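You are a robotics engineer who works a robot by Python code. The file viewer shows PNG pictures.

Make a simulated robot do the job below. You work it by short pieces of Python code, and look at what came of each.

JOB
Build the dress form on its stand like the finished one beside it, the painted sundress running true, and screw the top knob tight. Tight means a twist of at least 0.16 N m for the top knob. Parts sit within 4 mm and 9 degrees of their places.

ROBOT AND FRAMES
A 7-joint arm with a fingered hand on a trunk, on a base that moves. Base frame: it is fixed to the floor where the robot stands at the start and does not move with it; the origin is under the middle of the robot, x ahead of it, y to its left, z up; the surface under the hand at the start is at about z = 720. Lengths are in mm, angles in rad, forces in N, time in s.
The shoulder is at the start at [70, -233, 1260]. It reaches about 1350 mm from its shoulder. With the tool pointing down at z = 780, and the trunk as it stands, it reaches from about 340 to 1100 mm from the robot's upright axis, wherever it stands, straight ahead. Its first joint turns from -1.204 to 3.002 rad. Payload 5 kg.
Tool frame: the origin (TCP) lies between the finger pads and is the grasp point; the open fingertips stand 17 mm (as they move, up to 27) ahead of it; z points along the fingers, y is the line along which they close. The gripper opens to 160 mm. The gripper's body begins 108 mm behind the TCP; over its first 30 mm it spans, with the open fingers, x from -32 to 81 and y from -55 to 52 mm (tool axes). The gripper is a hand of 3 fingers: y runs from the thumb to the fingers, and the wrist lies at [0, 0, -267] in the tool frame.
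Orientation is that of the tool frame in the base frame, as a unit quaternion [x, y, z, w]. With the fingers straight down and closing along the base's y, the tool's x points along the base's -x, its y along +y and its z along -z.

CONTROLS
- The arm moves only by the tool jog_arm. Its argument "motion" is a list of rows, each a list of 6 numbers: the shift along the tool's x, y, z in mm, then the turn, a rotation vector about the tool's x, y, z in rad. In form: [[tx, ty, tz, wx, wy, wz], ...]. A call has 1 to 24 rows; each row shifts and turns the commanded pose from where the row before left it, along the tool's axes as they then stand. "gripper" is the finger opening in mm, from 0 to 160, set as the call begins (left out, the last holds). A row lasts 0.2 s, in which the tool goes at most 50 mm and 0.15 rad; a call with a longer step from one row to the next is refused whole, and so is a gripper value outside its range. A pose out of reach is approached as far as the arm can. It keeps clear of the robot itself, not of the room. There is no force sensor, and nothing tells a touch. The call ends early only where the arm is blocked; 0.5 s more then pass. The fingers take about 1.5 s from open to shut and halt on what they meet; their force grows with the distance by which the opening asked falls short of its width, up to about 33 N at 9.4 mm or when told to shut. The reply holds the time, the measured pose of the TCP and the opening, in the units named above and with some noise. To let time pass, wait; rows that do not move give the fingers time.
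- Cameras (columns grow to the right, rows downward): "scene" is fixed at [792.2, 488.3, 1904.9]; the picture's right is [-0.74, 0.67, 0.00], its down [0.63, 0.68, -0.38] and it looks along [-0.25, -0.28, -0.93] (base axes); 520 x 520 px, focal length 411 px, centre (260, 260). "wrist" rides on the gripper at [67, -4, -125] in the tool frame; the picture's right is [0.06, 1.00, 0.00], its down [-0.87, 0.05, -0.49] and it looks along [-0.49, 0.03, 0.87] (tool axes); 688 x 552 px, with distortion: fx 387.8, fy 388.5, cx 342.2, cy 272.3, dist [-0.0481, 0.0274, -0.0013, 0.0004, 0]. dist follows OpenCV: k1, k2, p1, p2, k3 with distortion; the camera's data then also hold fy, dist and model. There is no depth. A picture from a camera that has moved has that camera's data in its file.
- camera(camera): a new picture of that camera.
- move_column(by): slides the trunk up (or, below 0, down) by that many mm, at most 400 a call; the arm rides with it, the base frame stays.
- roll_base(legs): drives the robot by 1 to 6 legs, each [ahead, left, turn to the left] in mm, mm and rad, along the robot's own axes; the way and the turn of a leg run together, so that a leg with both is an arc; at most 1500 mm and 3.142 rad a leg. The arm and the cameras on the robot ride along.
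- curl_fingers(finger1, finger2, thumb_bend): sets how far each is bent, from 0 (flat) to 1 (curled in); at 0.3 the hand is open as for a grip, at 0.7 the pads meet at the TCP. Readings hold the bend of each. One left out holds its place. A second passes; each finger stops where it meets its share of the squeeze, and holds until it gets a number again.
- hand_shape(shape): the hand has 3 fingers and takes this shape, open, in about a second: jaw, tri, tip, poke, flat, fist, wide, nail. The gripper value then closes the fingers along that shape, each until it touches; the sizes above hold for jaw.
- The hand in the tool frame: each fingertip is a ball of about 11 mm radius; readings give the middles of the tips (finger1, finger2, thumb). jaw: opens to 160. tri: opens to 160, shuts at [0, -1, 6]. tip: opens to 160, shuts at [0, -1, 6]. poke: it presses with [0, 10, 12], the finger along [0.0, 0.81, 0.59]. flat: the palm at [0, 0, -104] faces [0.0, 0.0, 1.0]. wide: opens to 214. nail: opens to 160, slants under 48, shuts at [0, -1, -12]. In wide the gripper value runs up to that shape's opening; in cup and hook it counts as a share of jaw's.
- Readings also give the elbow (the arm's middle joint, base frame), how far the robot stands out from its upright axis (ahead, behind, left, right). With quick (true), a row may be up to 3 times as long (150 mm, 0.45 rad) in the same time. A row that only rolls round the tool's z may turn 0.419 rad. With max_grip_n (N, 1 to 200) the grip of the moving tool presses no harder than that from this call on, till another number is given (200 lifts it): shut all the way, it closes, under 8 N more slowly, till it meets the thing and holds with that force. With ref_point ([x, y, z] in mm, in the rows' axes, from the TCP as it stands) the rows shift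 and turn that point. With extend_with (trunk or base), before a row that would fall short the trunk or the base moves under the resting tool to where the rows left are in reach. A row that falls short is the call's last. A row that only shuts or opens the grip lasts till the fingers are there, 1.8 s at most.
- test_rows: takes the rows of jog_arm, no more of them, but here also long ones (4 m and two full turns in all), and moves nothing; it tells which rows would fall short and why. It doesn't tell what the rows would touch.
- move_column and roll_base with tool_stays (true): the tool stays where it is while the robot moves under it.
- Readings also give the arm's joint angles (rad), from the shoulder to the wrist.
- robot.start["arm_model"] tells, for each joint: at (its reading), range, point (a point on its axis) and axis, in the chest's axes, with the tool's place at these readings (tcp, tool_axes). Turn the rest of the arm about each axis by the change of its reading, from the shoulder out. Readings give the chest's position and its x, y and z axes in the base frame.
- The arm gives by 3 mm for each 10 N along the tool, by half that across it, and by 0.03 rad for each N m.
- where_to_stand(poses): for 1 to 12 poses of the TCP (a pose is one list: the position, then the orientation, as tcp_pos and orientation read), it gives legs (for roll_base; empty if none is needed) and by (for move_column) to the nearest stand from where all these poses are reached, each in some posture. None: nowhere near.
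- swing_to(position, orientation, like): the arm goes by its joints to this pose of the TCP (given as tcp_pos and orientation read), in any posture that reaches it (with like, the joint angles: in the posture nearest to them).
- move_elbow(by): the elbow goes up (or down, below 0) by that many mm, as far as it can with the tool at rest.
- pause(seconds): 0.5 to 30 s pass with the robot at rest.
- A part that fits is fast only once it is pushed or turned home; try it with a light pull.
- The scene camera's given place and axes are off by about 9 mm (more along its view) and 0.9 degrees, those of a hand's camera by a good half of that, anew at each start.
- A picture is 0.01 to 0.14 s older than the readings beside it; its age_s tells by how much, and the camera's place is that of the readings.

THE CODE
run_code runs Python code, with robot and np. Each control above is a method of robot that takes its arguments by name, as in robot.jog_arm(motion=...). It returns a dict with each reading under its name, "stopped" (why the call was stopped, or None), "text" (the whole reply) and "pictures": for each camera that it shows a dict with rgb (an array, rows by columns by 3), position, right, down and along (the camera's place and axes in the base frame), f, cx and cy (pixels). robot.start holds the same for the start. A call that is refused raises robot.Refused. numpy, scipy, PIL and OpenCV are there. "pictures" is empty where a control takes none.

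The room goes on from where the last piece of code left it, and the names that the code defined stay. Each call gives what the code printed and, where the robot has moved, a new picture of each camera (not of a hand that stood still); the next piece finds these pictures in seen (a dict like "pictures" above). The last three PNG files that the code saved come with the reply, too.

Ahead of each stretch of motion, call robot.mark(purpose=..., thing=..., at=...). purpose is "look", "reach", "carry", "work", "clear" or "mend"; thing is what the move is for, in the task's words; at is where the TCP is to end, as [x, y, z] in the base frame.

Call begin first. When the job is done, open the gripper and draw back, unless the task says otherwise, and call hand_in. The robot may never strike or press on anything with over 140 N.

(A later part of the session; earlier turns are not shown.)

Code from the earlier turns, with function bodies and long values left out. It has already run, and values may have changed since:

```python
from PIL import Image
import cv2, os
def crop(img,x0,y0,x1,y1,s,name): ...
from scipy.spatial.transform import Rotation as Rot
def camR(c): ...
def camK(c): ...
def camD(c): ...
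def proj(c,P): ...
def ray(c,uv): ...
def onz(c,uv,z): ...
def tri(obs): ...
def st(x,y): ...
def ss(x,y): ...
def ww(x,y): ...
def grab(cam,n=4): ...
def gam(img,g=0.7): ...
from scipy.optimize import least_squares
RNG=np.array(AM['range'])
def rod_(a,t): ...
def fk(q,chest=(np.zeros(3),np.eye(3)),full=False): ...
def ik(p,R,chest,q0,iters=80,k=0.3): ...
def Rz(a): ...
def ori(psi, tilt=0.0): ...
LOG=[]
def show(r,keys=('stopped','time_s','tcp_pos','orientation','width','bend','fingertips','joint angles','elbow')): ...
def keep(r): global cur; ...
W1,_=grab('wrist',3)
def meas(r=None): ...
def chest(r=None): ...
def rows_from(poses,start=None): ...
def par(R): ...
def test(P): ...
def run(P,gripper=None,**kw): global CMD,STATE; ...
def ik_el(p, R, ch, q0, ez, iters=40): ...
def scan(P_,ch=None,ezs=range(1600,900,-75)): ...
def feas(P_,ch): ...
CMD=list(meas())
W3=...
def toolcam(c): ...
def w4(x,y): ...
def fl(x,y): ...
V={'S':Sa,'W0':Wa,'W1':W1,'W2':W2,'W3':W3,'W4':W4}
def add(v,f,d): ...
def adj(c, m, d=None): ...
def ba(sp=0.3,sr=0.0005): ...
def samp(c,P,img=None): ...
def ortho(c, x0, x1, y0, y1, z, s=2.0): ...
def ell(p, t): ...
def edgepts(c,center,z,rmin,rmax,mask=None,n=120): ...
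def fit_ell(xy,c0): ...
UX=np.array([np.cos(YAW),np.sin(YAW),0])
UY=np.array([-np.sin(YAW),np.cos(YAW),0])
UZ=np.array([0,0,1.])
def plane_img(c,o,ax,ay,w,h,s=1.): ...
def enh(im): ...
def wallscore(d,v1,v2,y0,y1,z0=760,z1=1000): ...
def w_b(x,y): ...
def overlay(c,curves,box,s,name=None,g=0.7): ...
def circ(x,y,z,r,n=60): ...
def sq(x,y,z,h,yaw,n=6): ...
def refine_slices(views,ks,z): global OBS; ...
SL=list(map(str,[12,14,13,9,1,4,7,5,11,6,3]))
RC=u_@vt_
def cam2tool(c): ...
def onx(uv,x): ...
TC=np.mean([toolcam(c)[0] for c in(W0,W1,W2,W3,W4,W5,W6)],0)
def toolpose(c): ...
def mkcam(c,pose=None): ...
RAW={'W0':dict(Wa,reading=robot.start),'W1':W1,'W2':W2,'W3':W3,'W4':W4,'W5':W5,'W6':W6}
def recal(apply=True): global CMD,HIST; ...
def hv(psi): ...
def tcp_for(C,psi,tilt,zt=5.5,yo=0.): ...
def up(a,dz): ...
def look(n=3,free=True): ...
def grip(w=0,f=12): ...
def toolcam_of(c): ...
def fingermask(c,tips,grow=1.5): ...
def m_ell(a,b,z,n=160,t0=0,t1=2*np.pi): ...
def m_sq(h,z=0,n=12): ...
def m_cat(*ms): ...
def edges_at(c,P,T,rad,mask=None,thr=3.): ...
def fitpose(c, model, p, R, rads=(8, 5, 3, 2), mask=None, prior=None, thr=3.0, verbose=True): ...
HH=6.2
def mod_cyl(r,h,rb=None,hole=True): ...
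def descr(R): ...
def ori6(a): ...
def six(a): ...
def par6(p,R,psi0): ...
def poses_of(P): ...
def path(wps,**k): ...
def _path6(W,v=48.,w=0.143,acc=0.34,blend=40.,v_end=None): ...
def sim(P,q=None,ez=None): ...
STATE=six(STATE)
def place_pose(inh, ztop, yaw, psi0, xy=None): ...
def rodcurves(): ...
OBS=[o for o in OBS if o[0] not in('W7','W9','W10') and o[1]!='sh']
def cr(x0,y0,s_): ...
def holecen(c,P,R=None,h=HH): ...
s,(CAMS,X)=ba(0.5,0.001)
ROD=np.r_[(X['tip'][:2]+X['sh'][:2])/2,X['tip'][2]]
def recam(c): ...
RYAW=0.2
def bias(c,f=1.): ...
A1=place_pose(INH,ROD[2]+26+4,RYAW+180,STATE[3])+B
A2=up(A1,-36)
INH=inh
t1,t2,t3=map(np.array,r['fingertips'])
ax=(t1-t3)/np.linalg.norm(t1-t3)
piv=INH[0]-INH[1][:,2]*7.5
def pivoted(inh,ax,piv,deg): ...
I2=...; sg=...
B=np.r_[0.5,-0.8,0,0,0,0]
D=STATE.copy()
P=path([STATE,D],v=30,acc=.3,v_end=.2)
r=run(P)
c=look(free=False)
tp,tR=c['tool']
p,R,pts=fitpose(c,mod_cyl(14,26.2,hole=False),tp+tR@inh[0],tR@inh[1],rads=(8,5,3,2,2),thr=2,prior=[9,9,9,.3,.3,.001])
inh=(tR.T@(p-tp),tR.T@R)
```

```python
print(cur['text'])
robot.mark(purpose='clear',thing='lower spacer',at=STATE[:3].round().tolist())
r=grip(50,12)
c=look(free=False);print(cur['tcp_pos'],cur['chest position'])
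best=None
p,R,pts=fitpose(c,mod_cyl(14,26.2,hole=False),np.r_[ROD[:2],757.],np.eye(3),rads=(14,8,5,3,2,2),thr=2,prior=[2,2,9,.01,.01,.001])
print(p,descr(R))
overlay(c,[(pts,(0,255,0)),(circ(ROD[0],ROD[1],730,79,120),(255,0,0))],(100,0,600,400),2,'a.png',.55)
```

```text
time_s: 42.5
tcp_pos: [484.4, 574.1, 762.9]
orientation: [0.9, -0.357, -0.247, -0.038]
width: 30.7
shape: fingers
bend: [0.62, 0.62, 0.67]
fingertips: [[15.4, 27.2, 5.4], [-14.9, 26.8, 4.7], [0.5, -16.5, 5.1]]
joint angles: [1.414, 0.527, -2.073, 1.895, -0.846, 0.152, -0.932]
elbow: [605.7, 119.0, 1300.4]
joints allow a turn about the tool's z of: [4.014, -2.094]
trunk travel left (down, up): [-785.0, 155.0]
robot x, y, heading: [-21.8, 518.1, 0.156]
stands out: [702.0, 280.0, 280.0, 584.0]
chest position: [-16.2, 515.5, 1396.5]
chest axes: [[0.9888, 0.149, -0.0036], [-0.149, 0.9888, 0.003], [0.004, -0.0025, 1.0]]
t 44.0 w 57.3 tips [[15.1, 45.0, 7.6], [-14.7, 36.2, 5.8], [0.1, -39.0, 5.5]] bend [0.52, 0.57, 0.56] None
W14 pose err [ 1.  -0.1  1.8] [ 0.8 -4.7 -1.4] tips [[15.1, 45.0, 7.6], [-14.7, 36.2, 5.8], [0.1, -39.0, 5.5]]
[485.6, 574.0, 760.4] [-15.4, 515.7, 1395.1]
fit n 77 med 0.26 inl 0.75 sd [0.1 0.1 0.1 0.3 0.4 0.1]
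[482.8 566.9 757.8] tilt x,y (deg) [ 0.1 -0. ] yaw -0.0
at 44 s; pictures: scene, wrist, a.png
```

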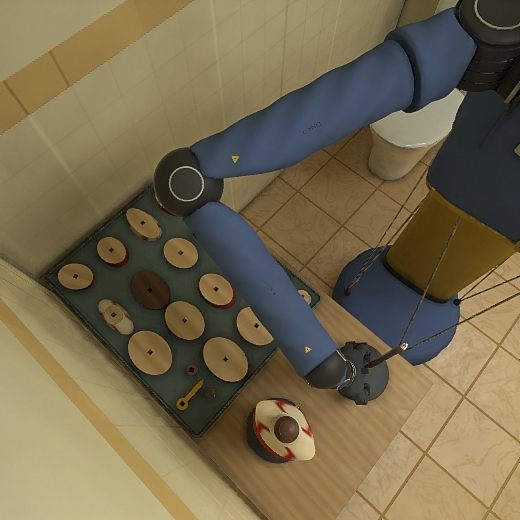

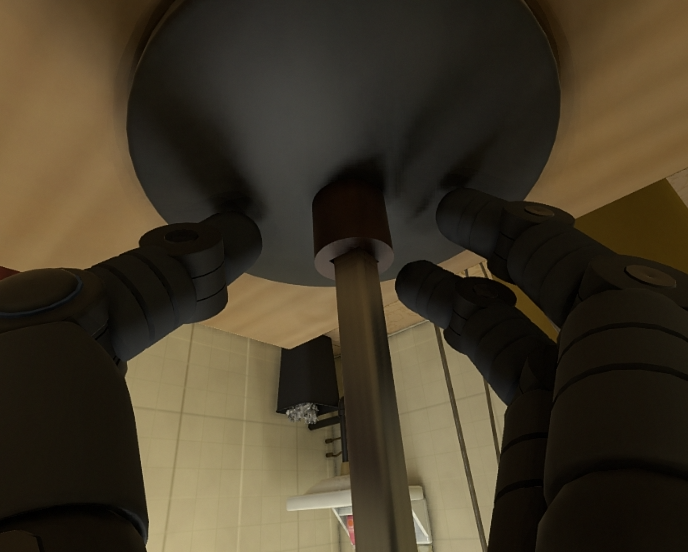

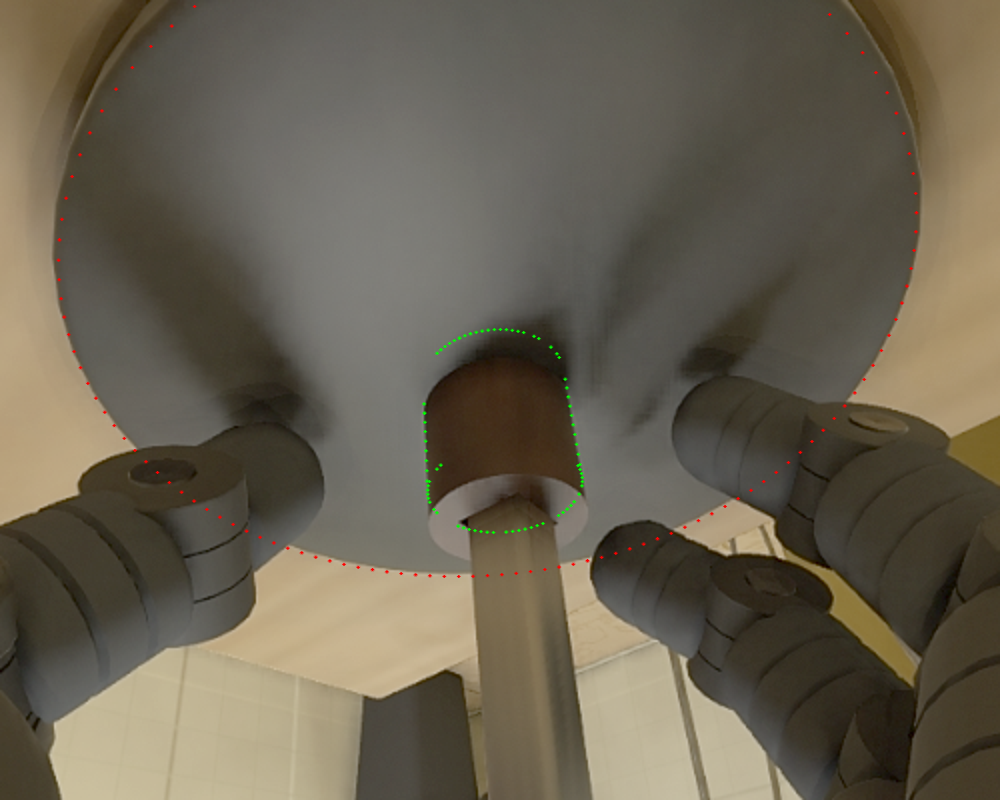

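```python
p,R,pts=fitpose(c,mod_cyl(14,26.2,hole=False),np.r_[ROD[:2],765.],np.eye(3),rads=(5,3,2,2),thr=2,prior=[2,2,9,.01,.01,.001]);print(p)
MX,MY=tri([(CAMS['W1'],w_b(485,1078)),(CAMS['W2'],np.array([349.5,471.5])),(CAMS['S'],ss(330,850))])[0][:2];print(MX,MY)
az=np.arctan2(CAMS['W3']['position'][1]-MY,CAMS['W3']['position'][0]-MX)
cv=[(m_ell(14,14,z,20,az-1.5,az+1.5)[0]+[MX,MY,0],(0,255,0)) for z in(738,764,772,798)]+[(ell(np.array([MX,MY,z,69,49,np.radians(4)]),np.linspace(2,5.5,50)),(0,255,255)) for z in(798,808)]
im=overlay(CAMS['W3'],cv,(400,170,580,320),6);Image.fromarray(im[::-1,::-1]).save('a.png')
ims=[]
for v in('W3','W0','W1'):
    im=gam(ortho(CAMS[v],780,940,220,370,731,3)).copy()
    for x in range(780,940,20): cv2.putText(im,str(x),(0,(940-x)*3),0,0.4,(255,255,0),1);cv2.line(im,(28,(940-x)*3),(36,(940-x)*3),(255,255,0),1)
    for y in range(240,370,20): cv2.putText(im,str(y),((370-y)*3-12,22),0,0.4,(255,255,0),1);cv2.line(im,((370-y)*3,0),((370-y)*3,10),(255,255,0),1)
    ims.append(im)
Image.fromarray(np.hstack(ims)).save('b.png')
crop(np.ascontiguousarray(gam(W3['rgb'])[::-1,::-1]),385,275,530,365,9,'c.png')
print(X['ptr'],X['sp2'],tri([(CAMS['W3'],fl(826,608)),(CAMS['W0'],cr(90,220,6)(1120,695)),(CAMS['S'],st(719,969))]))
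```

```text
fit n 105 med 0.09 inl 0.93 sd [0.1 0.1 0.1 0.1 0.1 0.1]
[482.8 566.9 764.8]
752.4466633396746 520.2211014370137
[896.1 300.4 731.2] [820.9 252.6 749.6] (array([821.5, 330.9, 747.5]), [array([-0.1, -1.2]), array([-0.1,  1.1]), array([ 0.3, -0.1])])
at 44 s; pictures: a.png, b.png, c.png
```

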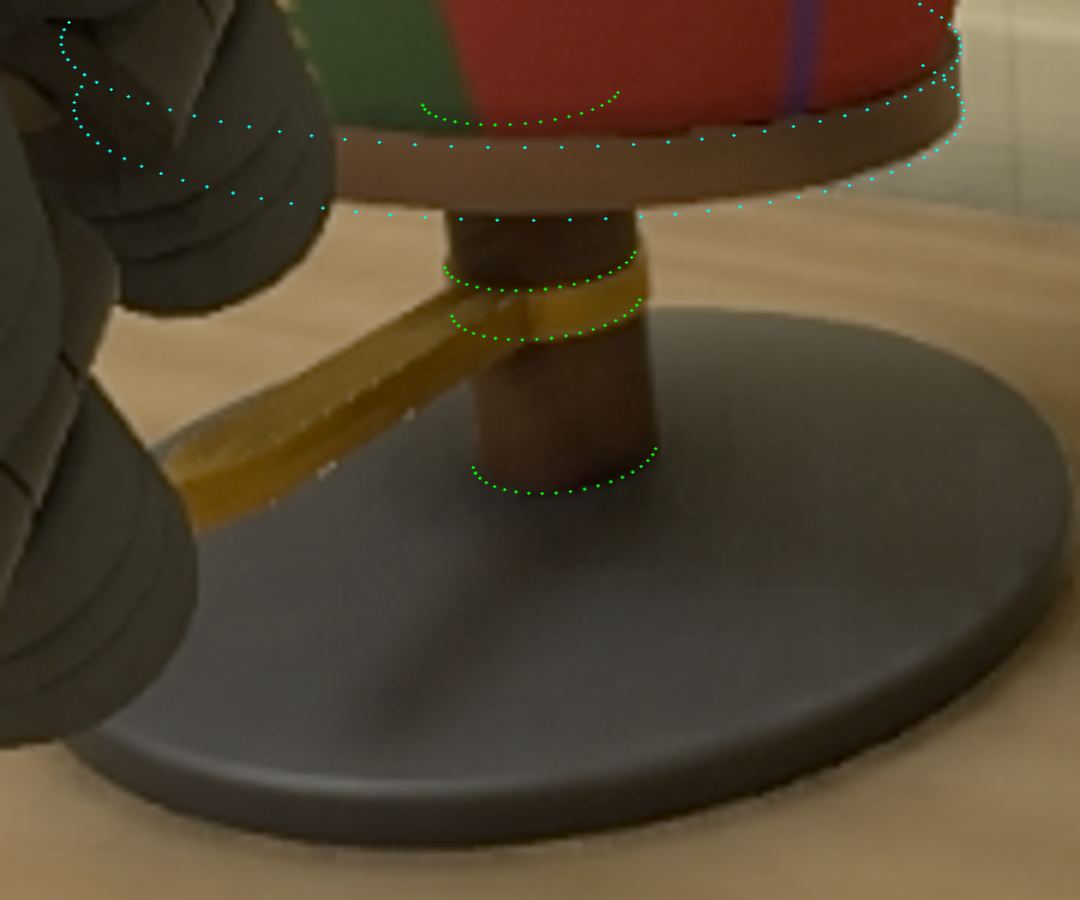

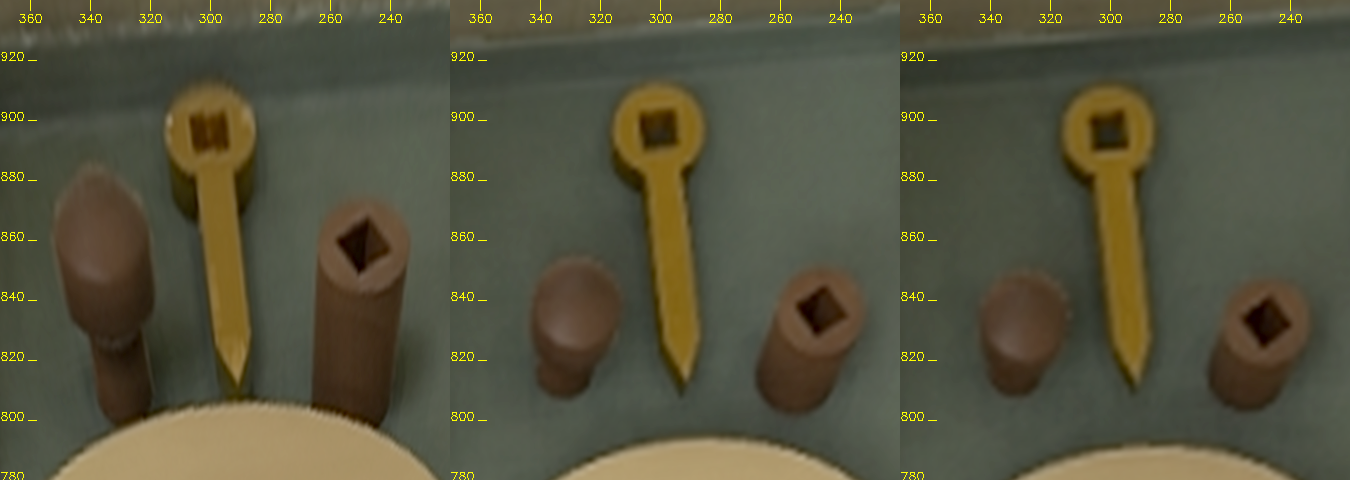

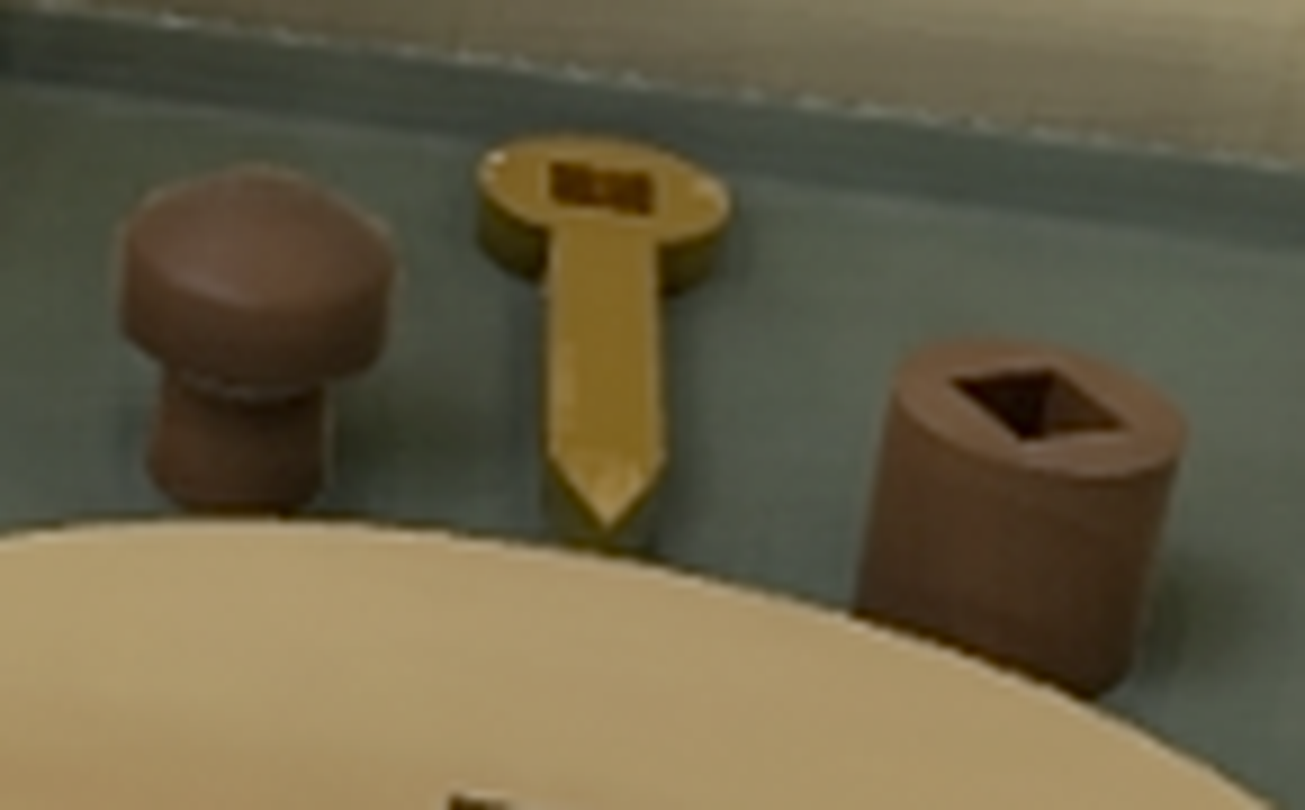

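```python
def tip_sil(ct,t,r):
    t=np.array(t,float);d=t-ct['position'];L=np.linalg.norm(d);d/=L
    a=abs(t[1]);dip=np.array([t[0],np.sign(t[1])*np.interp(a,[10,31,60,91],[31,46,66,83]),-19.]);ax=(t-dip)/np.linalg.norm(t-dip)
    u=np.cross(d,[0,1,0.]);u/=np.linalg.norm(u);v=np.cross(d,u);th=np.linspace(0,2*np.pi,60,endpoint=False)
    n=(np.outer(np.cos(th),u)+np.outer(np.sin(th),v))*np.sqrt(1-(r/L)**2)-d*r/L;k=n@ax>0.1
    return (t+r*n)[k],np.cross(n,d)[k]
data=[]
for k in('W1','W5','W6','W7','W14'):
    cc=toolcam_of(RAW[k]);cc.pop('_f',None)
    for t in RAW[k]['reading']['fingertips']:
        P,T=tip_sil(cc,t,11);E,N,ok=edges_at(cc,P,T,5,None,3)
        if ok.sum()>8: data.append((k,t,ray(cc,E[ok])))
C0=toolcam_of(W1)['position']
for k,t,D in data:
    def res(x): return np.linalg.norm(np.cross(D,np.array(t)+x-C0),axis=1)-11
    d0=(np.array(t)-C0);d0/=np.linalg.norm(d0)
    x=least_squares(lambda x:np.r_[res(x)/.1,x@d0/.1],np.zeros(3),loss='cauchy').x;print(k,t,x,np.median(np.abs(res(x))).round(2))
def res(x): return np.concatenate([(np.linalg.norm(np.cross(D,np.array(t)-C0-x[:3]),axis=1)-x[3]) for k,t,D in data])
x=least_squares(res,[0,0,0,11],loss='cauchy',f_scale=.4).x;print('camera shift from the tips',x)
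def pinch_pose(C,azim,tilt,dl=27.,zt=5.3):
    # thumb and finger1 pinch across a bar that points to azim; the hand leans toward azim
    R=Rot.from_rotvec(np.cross(UZ,hv(azim))*np.radians(tilt)).as_matrix()@ori(azim-dl,0)
    return par6(np.array(C,float)-R@[7.5,0,zt],R,azim-dl)
for L,tl in((30,9),):
    Gp=pinch_pose(np.r_[896.2,300.4,734.5]+hv(186)*L,186,tl);Tp=pinch_pose(np.r_[ROD[:2],1135]+hv(180)*L,180,tl);Lp=pinch_pose(np.r_[ROD[:2],776]+hv(180)*L,180,tl)
    for a in(Gp,Tp,Lp):
        for dz in(0,120):
            ch=chest();ch=(ch[0]+[0,0,dz],ch[1]);best=[]
            q=np.array([1.6,0.6,-1.9,2.2,-1.2,-0.3,2.3])
            for ez in np.arange(1200,1900,40):
                q2,e,E=ik_el(a[:3],ori6(a),ch,q,ez)
                if e<1e-3: best.append((np.min(np.minimum(q2-RNG[:,0],RNG[:,1]-q2)),ez,np.round(q2,2).tolist()))
            print(a,dz,max(best))
```

```text
W1 [14.7, 90.7, 5.3] [ 0.9 -0.5  0.7] 0.08
W1 [-16.0, 90.2, 7.0] [0.9 0.7 0.1] 0.13
W1 [0.2, -91.8, 4.5] [0.4 1.  0.9] 0.19
W5 [14.7, 90.7, 5.3] [ 0.9 -0.5  0.7] 0.07
W5 [-16.0, 90.2, 7.0] [ 0.9  0.8 -0. ] 0.06
W5 [0.2, -91.8, 4.5] [0.5 1.5 1.3] 0.12
W6 [15.0, 31.1, 5.5] [0.7 0.5 0.1] 0.11
W6 [-14.9, 30.8, 5.9] [-0.2 -0.9  0.1] 0.39
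W6 [0.4, -32.2, 5.1] [0.2 0.8 0.2] 0.09
W7 [15.2, 32.0, 6.2] [ 0.4  1.2 -0.1] 0.1
W7 [-14.9, 31.9, 6.6] [-0.   1.  -0.3] 0.14
W7 [0.3, -33.0, 5.1] [0.4 0.6 0.3] 0.09
W14 [15.1, 45.0, 7.6] [-0.7 -0.5 -0.1] 0.43
W14 [-14.7, 36.2, 5.8] [-0.1  0.2 -0.1] 0.11
W14 [0.1, -39.0, 5.5] [-0.1  1.2  0.3] 0.15
camera shift from the tips [-0.  -0.8 -1.2 10.9]
[872.5 294.5 740.8 159.3   8.   -4.1] 0 (np.float64(0.5344824884585391), np.int64(1320), [1.44, 0.71, -2.03, 1.43, -0.91, -0.13, 1.24])
[872.5 294.5 740.8 159.3   8.   -4.1] 120 (np.float64(0.5755799404139654), np.int64(1320), [1.16, 0.67, -1.78, 1.21, -0.89, -0.23, 1.03])
[ 457.9  563.7 1141.3  153.3    8.    -4.1] 0 (np.float64(0.04500005915477434), np.int64(1600), [1.97, 0.37, -1.7, 2.47, -1.39, 0.13, 2.71])
[ 457.9  563.7 1141.3  153.3    8.    -4.1] 120 (np.float64(0.07671607189850205), np.int64(1640), [1.83, 0.32, -1.9, 2.44, -1.33, -0.15, 2.71])
[457.9 563.7 782.3 153.3   8.   -4.1] 0 (np.float64(0.3138373170881499), np.int64(1360), [1.55, 0.22, -2.25, 2.19, -1.07, -0.53, 2.52])
[457.9 563.7 782.3 153.3   8.   -4.1] 120 (np.float64(0.3563622866635423), np.int64(1320), [1.24, 0.32, -2.13, 1.99, -1.11, -0.7, 2.26])
at 44 s; pictures: none, as the robot has not moved
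```

```python
TIPOBS=[]
for k,t,D in data:
    if k=='W5':continue
    d0=np.array(t)-C0;d0/=np.linalg.norm(d0)
    f=lambda x:np.linalg.norm(np.cross(D,np.array(t)+x-C0),axis=1)-10.9
    x=least_squares(lambda x:np.r_[f(x)/.1,x@d0/.1],np.zeros(3),loss='cauchy').x
    if np.median(np.abs(f(x)))<.25:TIPOBS.append((np.array(t),proj(toolcam_of(W1),np.array(t)+x)[0]))
NOM=dict(W1);NOM.update(position=TC,right=RC[0],down=RC[1],along=RC[2])
def ba(sp=0.5,sr=0.001):
    names=sorted({o[1] for o in OBS});wv=[v for v in V if v!='S'];X0=[]
    for n in names:
        ob=[(V[v],uv) for v,k,uv in OBS if k==n];X0.append(tri(ob)[0] if len(ob)>1 else onz(ob[0][0],ob[0][1],730)[0])
    x0=np.r_[np.zeros(12+6*len(wv)),np.ravel(X0)]
    def un(x):
        cams={'S':adj(V['S'],x[6:12])}
        for i,v in enumerate(wv): cams[v]=adj(V[v],x[:6],x[12+6*i:18+6*i])
        return cams,dict(zip(names,x[12+6*len(wv):].reshape(-1,3)))
    def res(x):
        cams,X=un(x);r=[]
        for v in V:
            o=[(k,uv) for vv,k,uv in OBS if vv==v]
            if o: r.append(((proj(cams[v],[X[k] for k,_ in o])-np.array([u for _,u in o]))/0.3).ravel())
        r.append(((proj(adj(NOM,x[:6]),[a for a,b in TIPOBS])-np.array([b for a,b in TIPOBS]))/1.3).ravel())
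        r+=[x[:3]/3,x[3:6]/.006,x[6:9]/7,x[9:12]/.012,(x[12:12+6*len(wv)].reshape(-1,6)/np.r_[[sp]*3,[sr]*3]).ravel()]
        return np.concatenate(r)
    s=least_squares(res,x0,x_scale='jac',loss='soft_l1');return s,un(s.x)
for k in('W11','W12'):V[k]=mkcam(RAW[k])
OBS=[o for o in OBS if not(o[0]=='W9')];V.pop('W9')
add('W11',cr(260,100,5),{'tip':(473,780)});add('W12',cr(200,100,2),{'tip':(349,717)})
s,(CAMS,X)=ba();print('cost',s.cost,s.x[:3],s.x[3:6]*1000,X['tip'],X['sh'],X['ptr'],np.mean([X[k][2] for k in SL]))
print('sd',np.sqrt(np.diag(np.linalg.inv(s.jac.T@s.jac)))[:6]*[1,1,1,1000,1000,1000])
print(s.x[12:12+6*(len(V)-1)].reshape(-1,6)[-3:]*[1,1,1,1000,1000,1000])
MNT=s.x[:6].copy()
c=recam(c);print(fitpose(c,mod_cyl(14,26.2,hole=False),np.r_[ROD[:2],765.],np.eye(3),rads=(5,3,2,2),thr=2,prior=[2,2,9,.01,.01,.001])[0])
for L,tl in((38,11),(34,13)):
    Gp=pinch_pose(np.r_[896.2,300.4,735.5]+hv(186)*L,186,tl);Tp=pinch_pose(np.r_[ROD[:2],1135]+hv(180)*L,180,tl);Lp=pinch_pose(np.r_[ROD[:2],776]+hv(180)*L,180,tl)
    W_=[STATE+np.r_[hv(318)*60+[0,0,30],0,0,0],[640,340,860,250,15,0],up(Gp,60),Gp,up(Gp,80),np.r_[650,400,1100,Tp[3:]],up(Tp,15),Tp,Lp]
    print(test(np.array(W_))['text'])
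```

```text
cost 38.5710093359592 [ 1.9  4.1 -0.7] [-0.2  7.3 -1. ] [ 482.7  567.  1115.2] [ 482.8  567.1 1099.4] [896.2 299.4 732.1] 743.5840141751306
sd [0.3 0.3 0.4 1.4 1.3 1.2]
[[-0.  -0.3 -0.1 -0.1  0.   0.1]
 [ 0.  -0.3 -0.2 -0.1 -0.1  0.1]
 [-0.1 -0.2 -0.3 -0.1 -0.1  0.1]]
fit n 105 med 0.09 inl 0.93 sd [0.1 0.1 0.1 0.1 0.1 0.1]
[483.5 567.1 765.7]
every row is in reach
fingertips at the last pose, as now bent (base frame): [[458.0, 610.0, 777.0], [480.0, 589.0, 782.0], [433.0, 529.0, 774.0]]
every row is in reach
fingertips at the last pose, as now bent (base frame): [[462.0, 610.0, 777.0], [484.0, 589.0, 783.0], [437.0, 529.0, 774.0]]
at 44 s; pictures: scene, wrist
```

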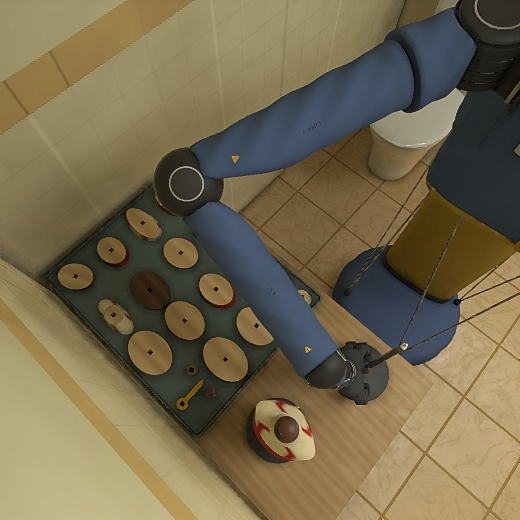

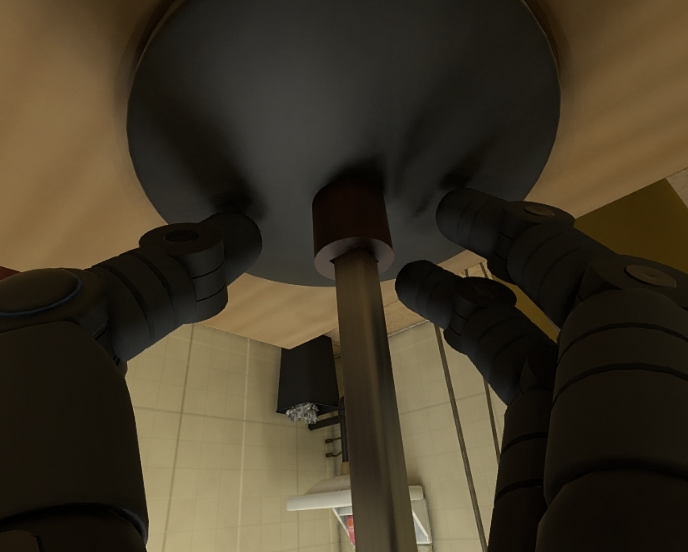

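```python
ROD=np.array([482.8,567.0,1115.2]);ZSH=1099.4;ZF=723.7
def hand_spheres(ys):
    S=[]
    for x,y in zip((15,-15,0),ys):
        a=abs(y);sg=np.sign(y);t=np.array([x,y,np.interp(a,[15,31,45,65,91],[5.3,5.8,7.5,8.5,6])])
        dip=np.array([x,sg*np.interp(a,[10,31,60,91],[31,46,66,83]),-19.]);pip=np.array([x,sg*np.interp(a,[10,31,91],[50,57,66]),-61.]);bs=np.array([x,sg*42,-105.])
        for A,B,r0,r1 in((t,dip,11,14),(dip,pip,14,17),(pip,bs,17,19)):
            for f in(0,.33,.66):S.append(np.r_[A*(1-f)+B*f,r0*(1-f)+r1*f])
    for z in(-110,-135,-160):
        for y in(-45,-22,0,22,45):
            S+=[[-28,y,z,7],[28,y,z,7]]
    S+=[[67,-4,-125,24],[0,0,-200,38],[0,0,-235,40],[0,0,-267,48]]
    return np.array(S,float)
STACK=[766.,14.]
def clear(P,ys=(36,36,-36),held=None):
    S=hand_spheres(ys);o={}
    if held is not None:S=np.vstack([S,held])
    Q=np.array([a for i in range(len(P)-1) for a in np.linspace(P[i],P[i+1],4,endpoint=False)]+[P[-1]])
    for i,a in enumerate(Q):
        W=S[:,:3]@ori6(a).T+a[:3];r=S[:,3]
        def cyl(xy,rad,top): return np.hypot(np.clip(np.linalg.norm(W[:,:2]-xy,axis=1)-rad,0,None),np.clip(W[:,2]-top,0,None))-r
        d={'rod':cyl(ROD[:2],7,ROD[2]),'stack':cyl(ROD[:2],STACK[1],STACK[0]),'model':np.minimum(cyl(np.array([MX,MY]),75,1070),cyl(np.array([MX,MY]),25,1136)),'back':978-W@UX-r,'right':W@UY+374-r,'floor':W[:,2]-r-ZF}
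        for k,v in d.items():
            if k not in o or v.min()<o[k][0]:o[k]=(round(float(v.min()),1),i//4)
    return o
PT_=np.array([896.2,299.4,0]);Lp_=37
Gp=pinch_pose(PT_+[0,0,ZF+11.3]+hv(186)*Lp_,186,11.5);Gp[3]=Gp[3]%360;print(Gp)
P=path([STATE,STATE+np.r_[hv(318)*62+[0,0,30],0,-3,3],[620,380,850,265,18,0],[800,300,835,185,10,-3],up(Gp,42)],blend=[25,100,80]);print(len(P),clear(P));t=test(P);print(t['text'])
if 'every row' in t['text']:
    robot.mark(purpose='reach',thing='gold pointer',at=Gp[:3].round().tolist())
    r=run(P)
    r=keep(robot.curl_fingers(finger1=0.64,finger2=0.52,thumb_bend=0.64));print(r['fingertips'],r['bend'])
    c=look()
    def mod_ptr(p,R,c,w=6.5):
        ms=[m_ell(15,15,0,40,-2.6,2.6),m_sq(HH)]
        for sg in(1,-1):
            x=np.linspace(-17,-64,24);ms.append((np.c_[x,np.full(24,sg*w),np.zeros(24)],np.tile([1.,0,0],(24,1))))
            f=np.linspace(.15,.85,6);ms.append((np.c_[-68-16*f,sg*w*(1-f),np.zeros(6)],np.tile([-16.,-sg*w,0],(6,1))))
        return m_cat(*ms)
    overlay(c,[(mod_ptr(0,0,0)[0]@Rz(np.radians(6)).T+PT_+[0,0,ZF+8],(0,255,0))],(220,50,480,300),4,'a.png')
```

```text
[865.2 292.7 741.5 159.5  10.3  -5.2]
23 {'rod': (11.6, 0), 'stack': (5.4, 0), 'model': (19.8, 1), 'back': (45.5, 22), 'right': (519.5, 21), 'floor': (21.5, 0)}
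every row is in reach
fingertips at the last pose, as now bent (base frame): [[868.0, 340.0, 779.0], [893.0, 321.0, 784.0], [853.0, 256.0, 776.0]]
t 49.1 pos [864.2 292.6 783.1] err [-1.  -0.1 -0.4] rot err mrad [-1.4  0.3  4.7] w 49.0 q [1.426, 0.799, -1.883, 1.548, -1.007, -0.239, 1.234] elbow [544.3, -15.7, 1319.5]
[[14.2, 22.9, 6.2], [-15.0, 46.1, 6.0], [0.2, -24.1, 5.2]] [0.64, 0.52, 0.64]
W15 pose err [0.2 0.5 0.1] [-2.4 -2.6  4.7] tips [[14.2, 22.9, 6.2], [-15.0, 46.1, 6.0], [0.2, -24.1, 5.2]]
at 50 s; pictures: scene, wrist, a.png
```

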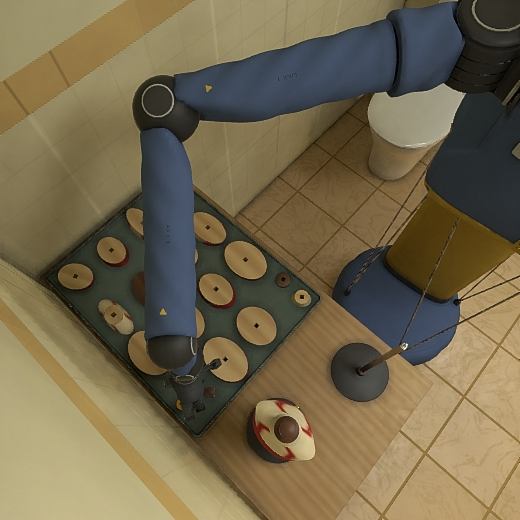

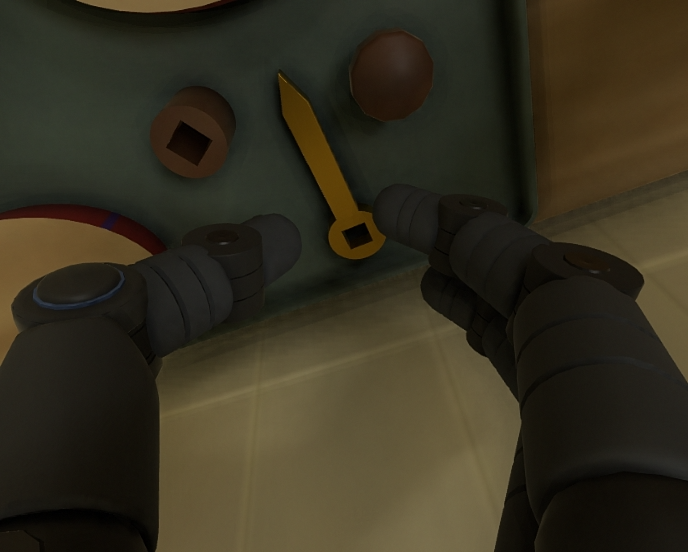

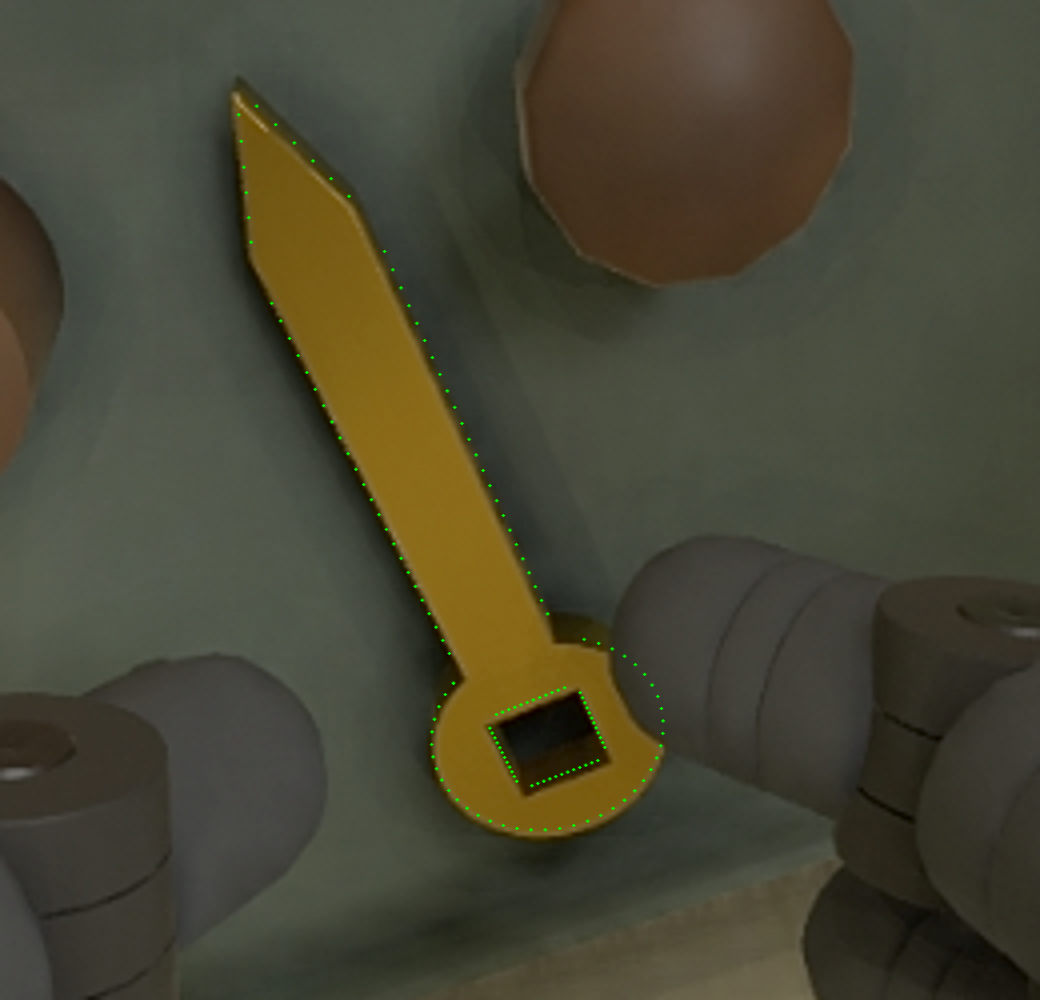

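```python
def mod_ptr(p,R,c,w=6.):
    ms=[m_ell(15,15,0,40,-2.6,2.6),m_sq(HH)]
    for sg in(1,-1):
        x=np.linspace(-17,-64,24);ms.append((np.c_[x,np.full(24,sg*w),np.zeros(24)],np.tile([1.,0,0],(24,1))))
        f=np.linspace(.15,.85,6);ms.append((np.c_[-68-16*f,sg*w*(1-f),np.zeros(6)],np.tile([-16.,-sg*w,0],(6,1))))
    return m_cat(*ms)
p,R,pts=fitpose(c,mod_ptr,PT_+[0,0,ZF+8],Rz(np.radians(6)),rads=(4,3,2),mask=fingermask(c,cur['fingertips']),prior=[5,5,.3,.002,.002,.1]);print(p,descr(R))
yw=np.degrees(np.arctan2(R[1,0],R[0,0]))
Gp=pinch_pose(np.r_[p[:2],ZF+11.0]+hv(180+yw)*Lp_,180+yw,11.5);print(Gp)
r=run(path([STATE,Gp],v=22,v_end=.25),max_grip_n=20)
r=keep(robot.curl_fingers(finger1=0.74,thumb_bend=0.74));print(r['fingertips'],r['bend'],r['tcp_pos'])
c=look(free=False);tp,tR=c['tool']
p,R,pts=fitpose(c,mod_ptr,p,R,rads=(10,6,3,2),mask=fingermask(c,cur['fingertips']));print(p,descr(R))
INH=(tR.T@(p-tp),tR.T@R);print(INH[0]);overlay(c,[(pts,(0,255,0))],(200,60,480,380),3,'a.png')
```

```text
fit n 124 med 0.10 inl 0.92 sd [0.2 0.1 0.2 0.1 0.1 0.1]
[897.  299.4 732.2] tilt x,y (deg) [-0.  0.] yaw 6.2
[866.  292.6 741.2 159.6  10.3  -5.2]
t 51.5 pos [865.6 292.6 743.9] err [-0.4 -0.   2.7] rot err mrad [-7.4  1.3  3. ] w 33.4 q [1.374, 0.775, -1.885, 1.492, -0.963, -0.253, 1.201] elbow [547.6, -0.1, 1294.8]
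[[14.9, 8.8, 3.8], [-15.0, 46.1, 6.0], [1.0, -6.7, 1.6]] [0.71, 0.52, 0.73] [866.0, 292.9, 743.5]
W16 pose err [0.  0.3 3. ] [-1.5 -3.3  1.6] tips [[14.9, 8.8, 3.8], [-15.0, 46.1, 6.0], [1.0, -6.7, 1.6]]
fit n 106 med 0.17 inl 0.94 sd [0.2 0.  0.3 0.5 0.3 0.1]
[895.4 299.3 732.5] tilt x,y (deg) [-0.3 -0.5] yaw 7.0
[-22.5  15.   17.5]
at 53 s; pictures: scene, wrist, a.png
```

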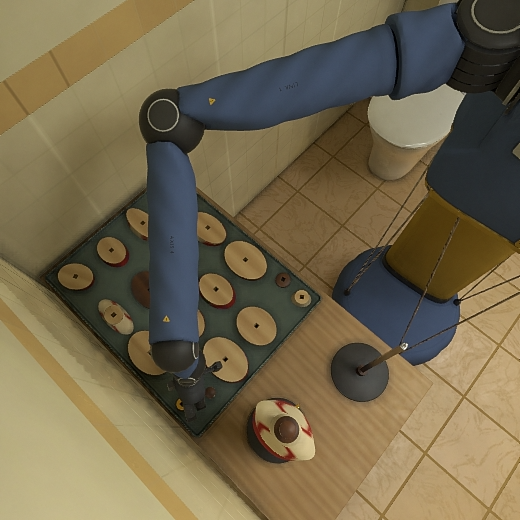

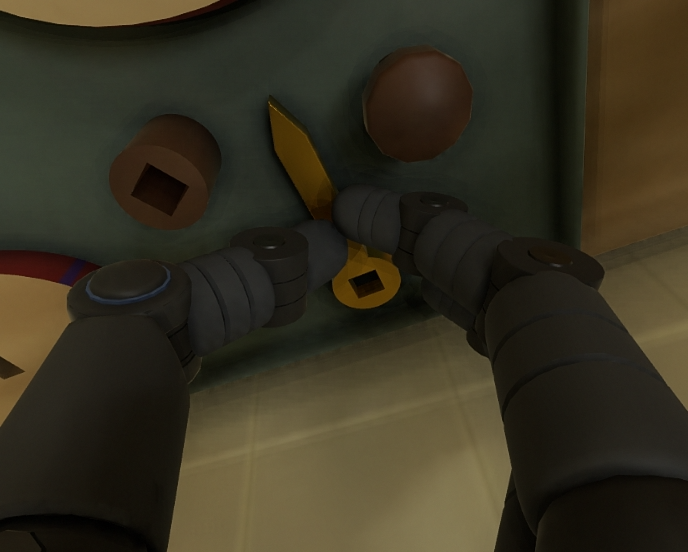

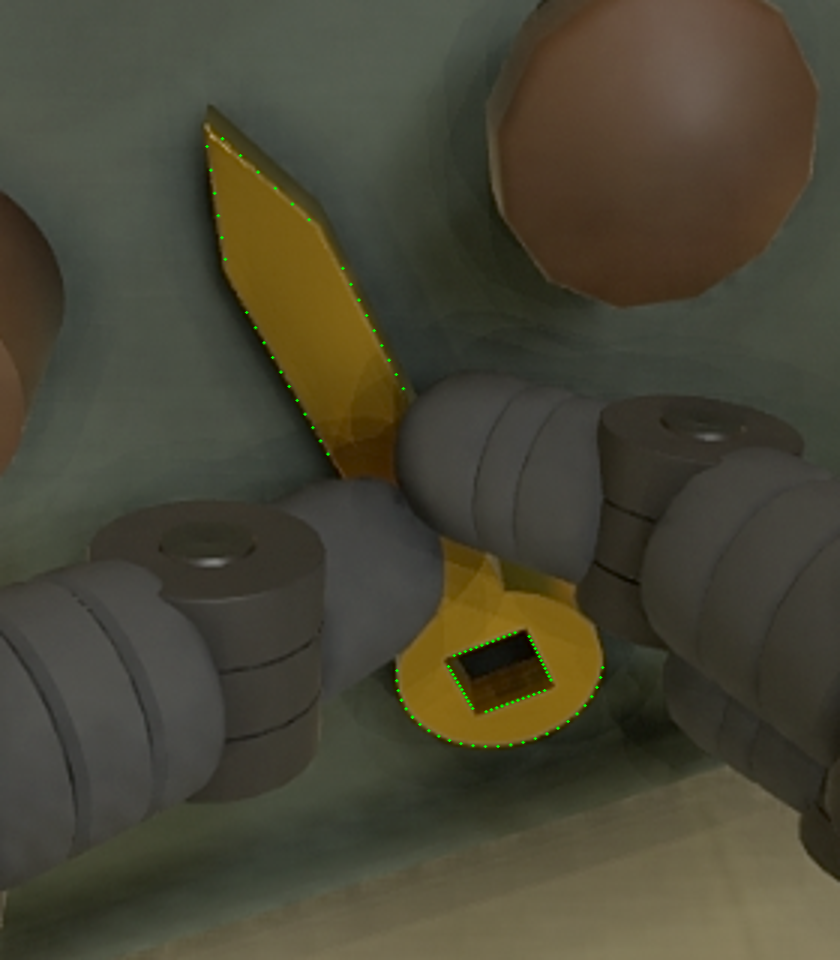

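```python
robot.mark(purpose='mend',thing='gold pointer',at=[865,293,740])
r=keep(robot.curl_fingers(finger1=0.65,thumb_bend=0.65));print(r['fingertips'],r['tcp_pos'])
c=look(free=False)
p,R,pts=fitpose(c,mod_ptr,p,R,rads=(6,3,2),mask=fingermask(c,cur['fingertips']),prior=[5,5,3,.002,.002,.1]);print(p,descr(R))
yw=np.degrees(np.arctan2(R[1,0],R[0,0]))
Gp=pinch_pose(np.r_[p[:2],ZF+7.5]+hv(180+yw)*Lp_,180+yw,11.5);print(Gp)
r=run(np.array([(STATE+Gp)/2,Gp]),max_grip_n=10)
c=look(free=False);tp,tR=c['tool'];print('tip heights',[(tp+tR@t)[2]-ZF for t in np.array(cur['fingertips'])])
```

```text
[[14.6, 21.8, 4.9], [-15.0, 46.1, 6.0], [-0.9, -23.6, 5.7]] [865.8, 292.6, 747.3]
W17 pose err [-0.4  0.1  5.8] [-6.4 -0.5  0.7] tips [[14.6, 21.8, 4.9], [-15.0, 46.1, 6.0], [-0.9, -23.6, 5.7]]
fit n 148 med 0.17 inl 0.95 sd [0.2 0.  0.2 0.1 0.1 0. ]
[895.6 298.4 732.7] tilt x,y (deg) [-0.3 -0.5] yaw 6.9
[864.7 291.2 737.7 160.4  10.3  -5.2]
t 54.9 pos [865.  291.4 742.3] err [0.3 0.2 4.6] rot err mrad [-12.5  -0.   -2.5] w 30.2 q [1.372, 0.771, -1.887, 1.489, -0.965, -0.253, 1.192] elbow [550.7, -1.7, 1295.5]
W18 pose err [1.2 0.3 5.4] [-12.9   0.2  -3.4] tips [[14.6, 21.8, 4.9], [-15.0, 46.1, 6.0], [0.5, -21.9, 2.6]]
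tip heights [np.float64(13.666454346530145), np.float64(19.876709529655272), np.float64(15.06344661004539)]
at 55 s; pictures: scene, wrist
```

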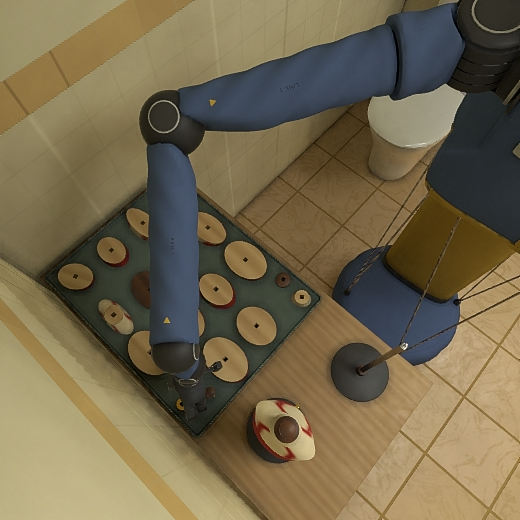

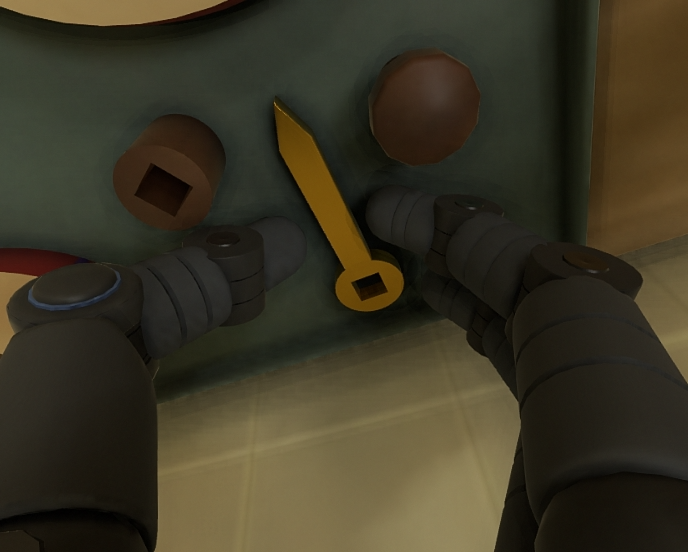

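```python
def cam_of(k):
    q=adj(mkcam(RAW[k]),MNT);q['tool']=toolpose(RAW[k]);q['name']=k;q.pop('_f',None);return q
for k in('W15','W16','W17','W18'):
    cc=cam_of(k);p2,R2,pts=fitpose(cc,mod_cyl(14,26.2),X['sp2'].copy(),Rz(np.radians(40)),rads=(8,5,3,2),mask=fingermask(cc,RAW[k]['reading']['fingertips']),thr=2,verbose=False)
    p3,R3,_=fitpose(cc,mod_ptr,p,R,rads=(6,3,2),mask=fingermask(cc,RAW[k]['reading']['fingertips']),prior=[5,5,3,.002,.002,.1],verbose=False)
    tp,tR=cc['tool'];print(k,p2,descr(R2),'in tool',tR.T@(p2-tp),'ptr',p3,'tips',[np.round(tp+tR@t,1).tolist() for t in np.array(RAW[k]['reading']['fingertips'])])
print(LOG[-4]['fingertips'],LOG[-4]['tcp_pos'])
a=crop(gam(RAW['W18']['rgb'],.45),90,100,470,330,3,'a.png');b=crop(gam(RAW['W17']['rgb'],.45),90,100,470,330,3,'a.png')
Image.fromarray(np.vstack([np.array(a),np.array(b)])).save('a.png')
```

```text
W15 [822.1 251.4 749.9] tilt x,y (deg) [-0.1  0.3] yaw 35.4 in tool [ 31.  -57.   23.5] ptr [895.9 299.6 733.7] tips [[861.6, 319.8, 777.0], [896.3, 331.1, 784.6], [858.0, 270.9, 776.3]]
W16 [821.6 251.6 749.1] tilt x,y (deg) [-0.1  0.2] yaw 35.8 in tool [ 25.2 -53.6 -14.6] ptr [895.4 299.3 732.5] tips [[856.2, 306.5, 738.6], [896.9, 330.8, 745.2], [863.2, 287.1, 741.9]]
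W17 [821.3 250.7 750. ] tilt x,y (deg) [-0.   0.2] yaw 36.1 in tool [ 25.1 -54.3 -12.4] ptr [895.6 298.4 732.7] tips [[860.8, 318.4, 741.4], [896.5, 330.6, 747.7], [859.4, 270.4, 739.6]]
W18 [822.  251.2 749.4] tilt x,y (deg) [-0.1  0.2] yaw 34.1 in tool [ 25.4 -52.1 -15.2] ptr [896.3 299.  732.2] tips [[860.8, 317.1, 737.4], [896.5, 329.6, 743.6], [858.6, 271.2, 738.8]]
[[14.2, 22.9, 6.2], [-15.0, 46.1, 6.0], [0.2, -22.6, 4.6]] [865.6, 292.6, 743.9]
at 55 s; pictures: a.png
```

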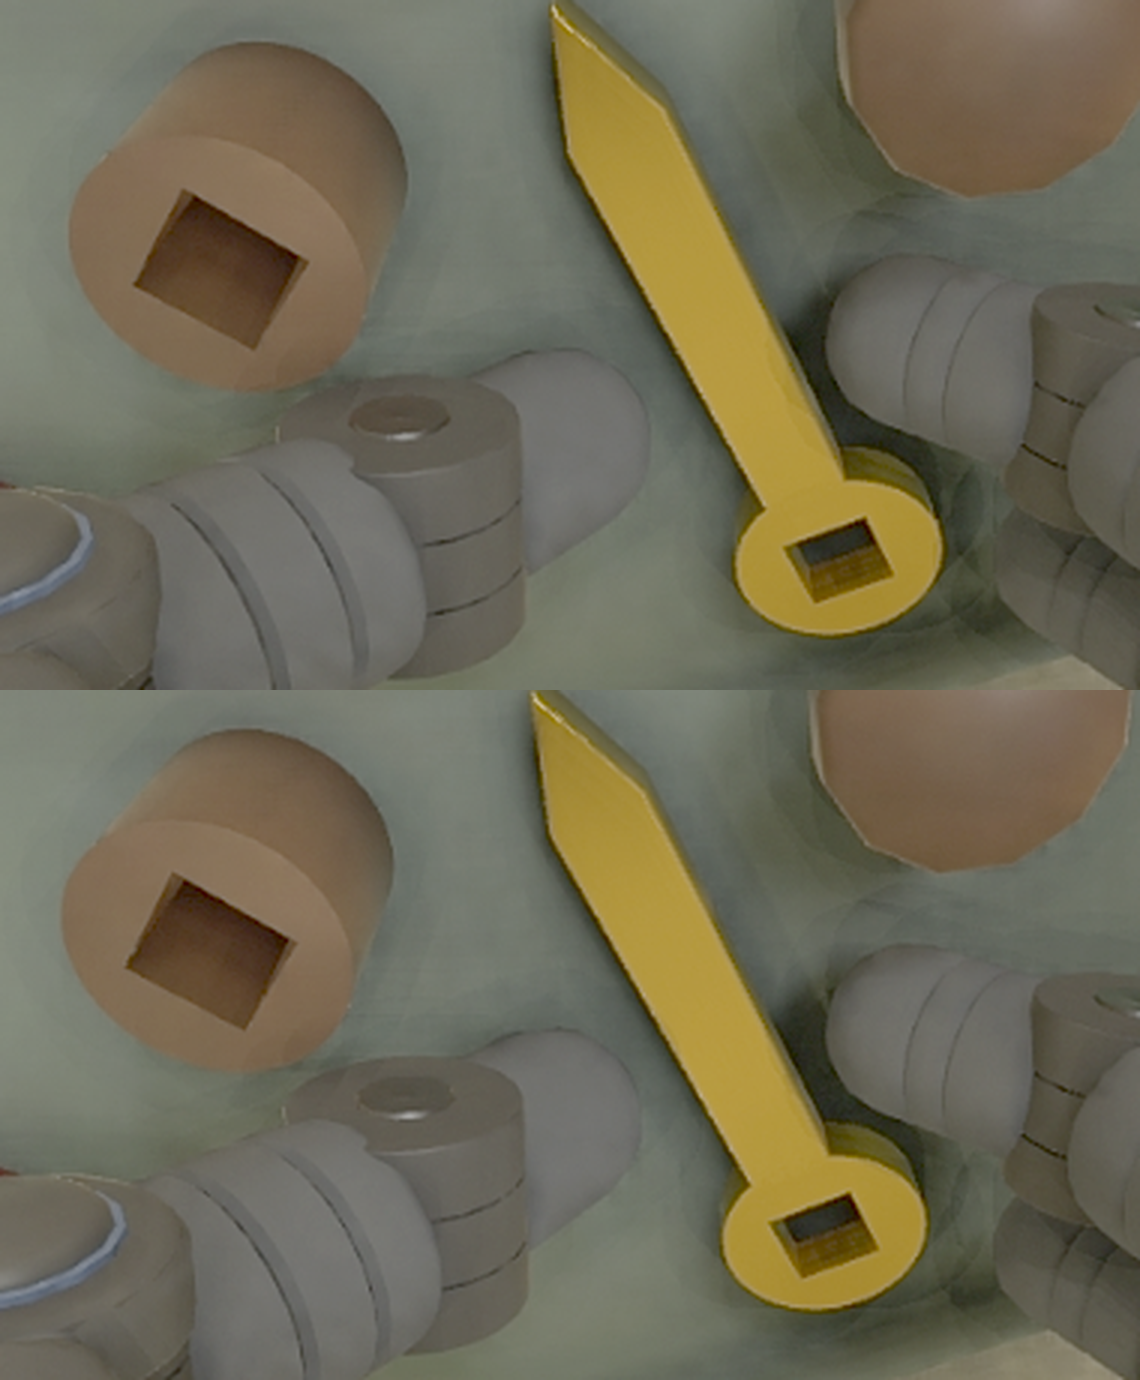

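```python
ZF=724.2
PP=np.array([896.0,299.0,0]);yw=6.9
Gn=np.r_[PP+hv(180+yw)*38+[0,0,ZF],180+yw-15,3,0]
r=run(path([STATE,up(STATE,30),up(Gn,62)],blend=15,v=30))
r=keep(robot.hand_shape(shape='nail'));print(r['fingertips'],r['width'])
r=grip(26,5)
c=look()
crop(gam(c['rgb'],.5),100,40,600,400,2,'a.png')
```

```text
t 56.3 pos [858.3 293.6 786.6] err [ 0.  -0.8  0.4] rot err mrad [ 5.5 -2.2  3.3] w 32.5 q [1.461, 0.733, -1.915, 1.45, -1.114, -0.08, 1.012] elbow [567.3, 18.5, 1327.8]
[[14.7, 88.2, 6.7], [-14.5, 90.0, 6.7], [0.5, -87.7, 5.2]] 159.8
t 60.1 w 25.7 tips [[14.4, 22.7, -11.8], [-14.9, 22.8, -11.3], [-0.9, -25.0, -12.7]] bend [0.69, 0.69, 0.54] None
W19 pose err [ 0.4 -0.7  0.1] [3.4 1.6 1.7] tips [[14.4, 22.7, -11.8], [-14.9, 22.8, -11.3], [-0.9, -25.0, -12.7]]
at 60 s; pictures: scene, wrist, a.png
```

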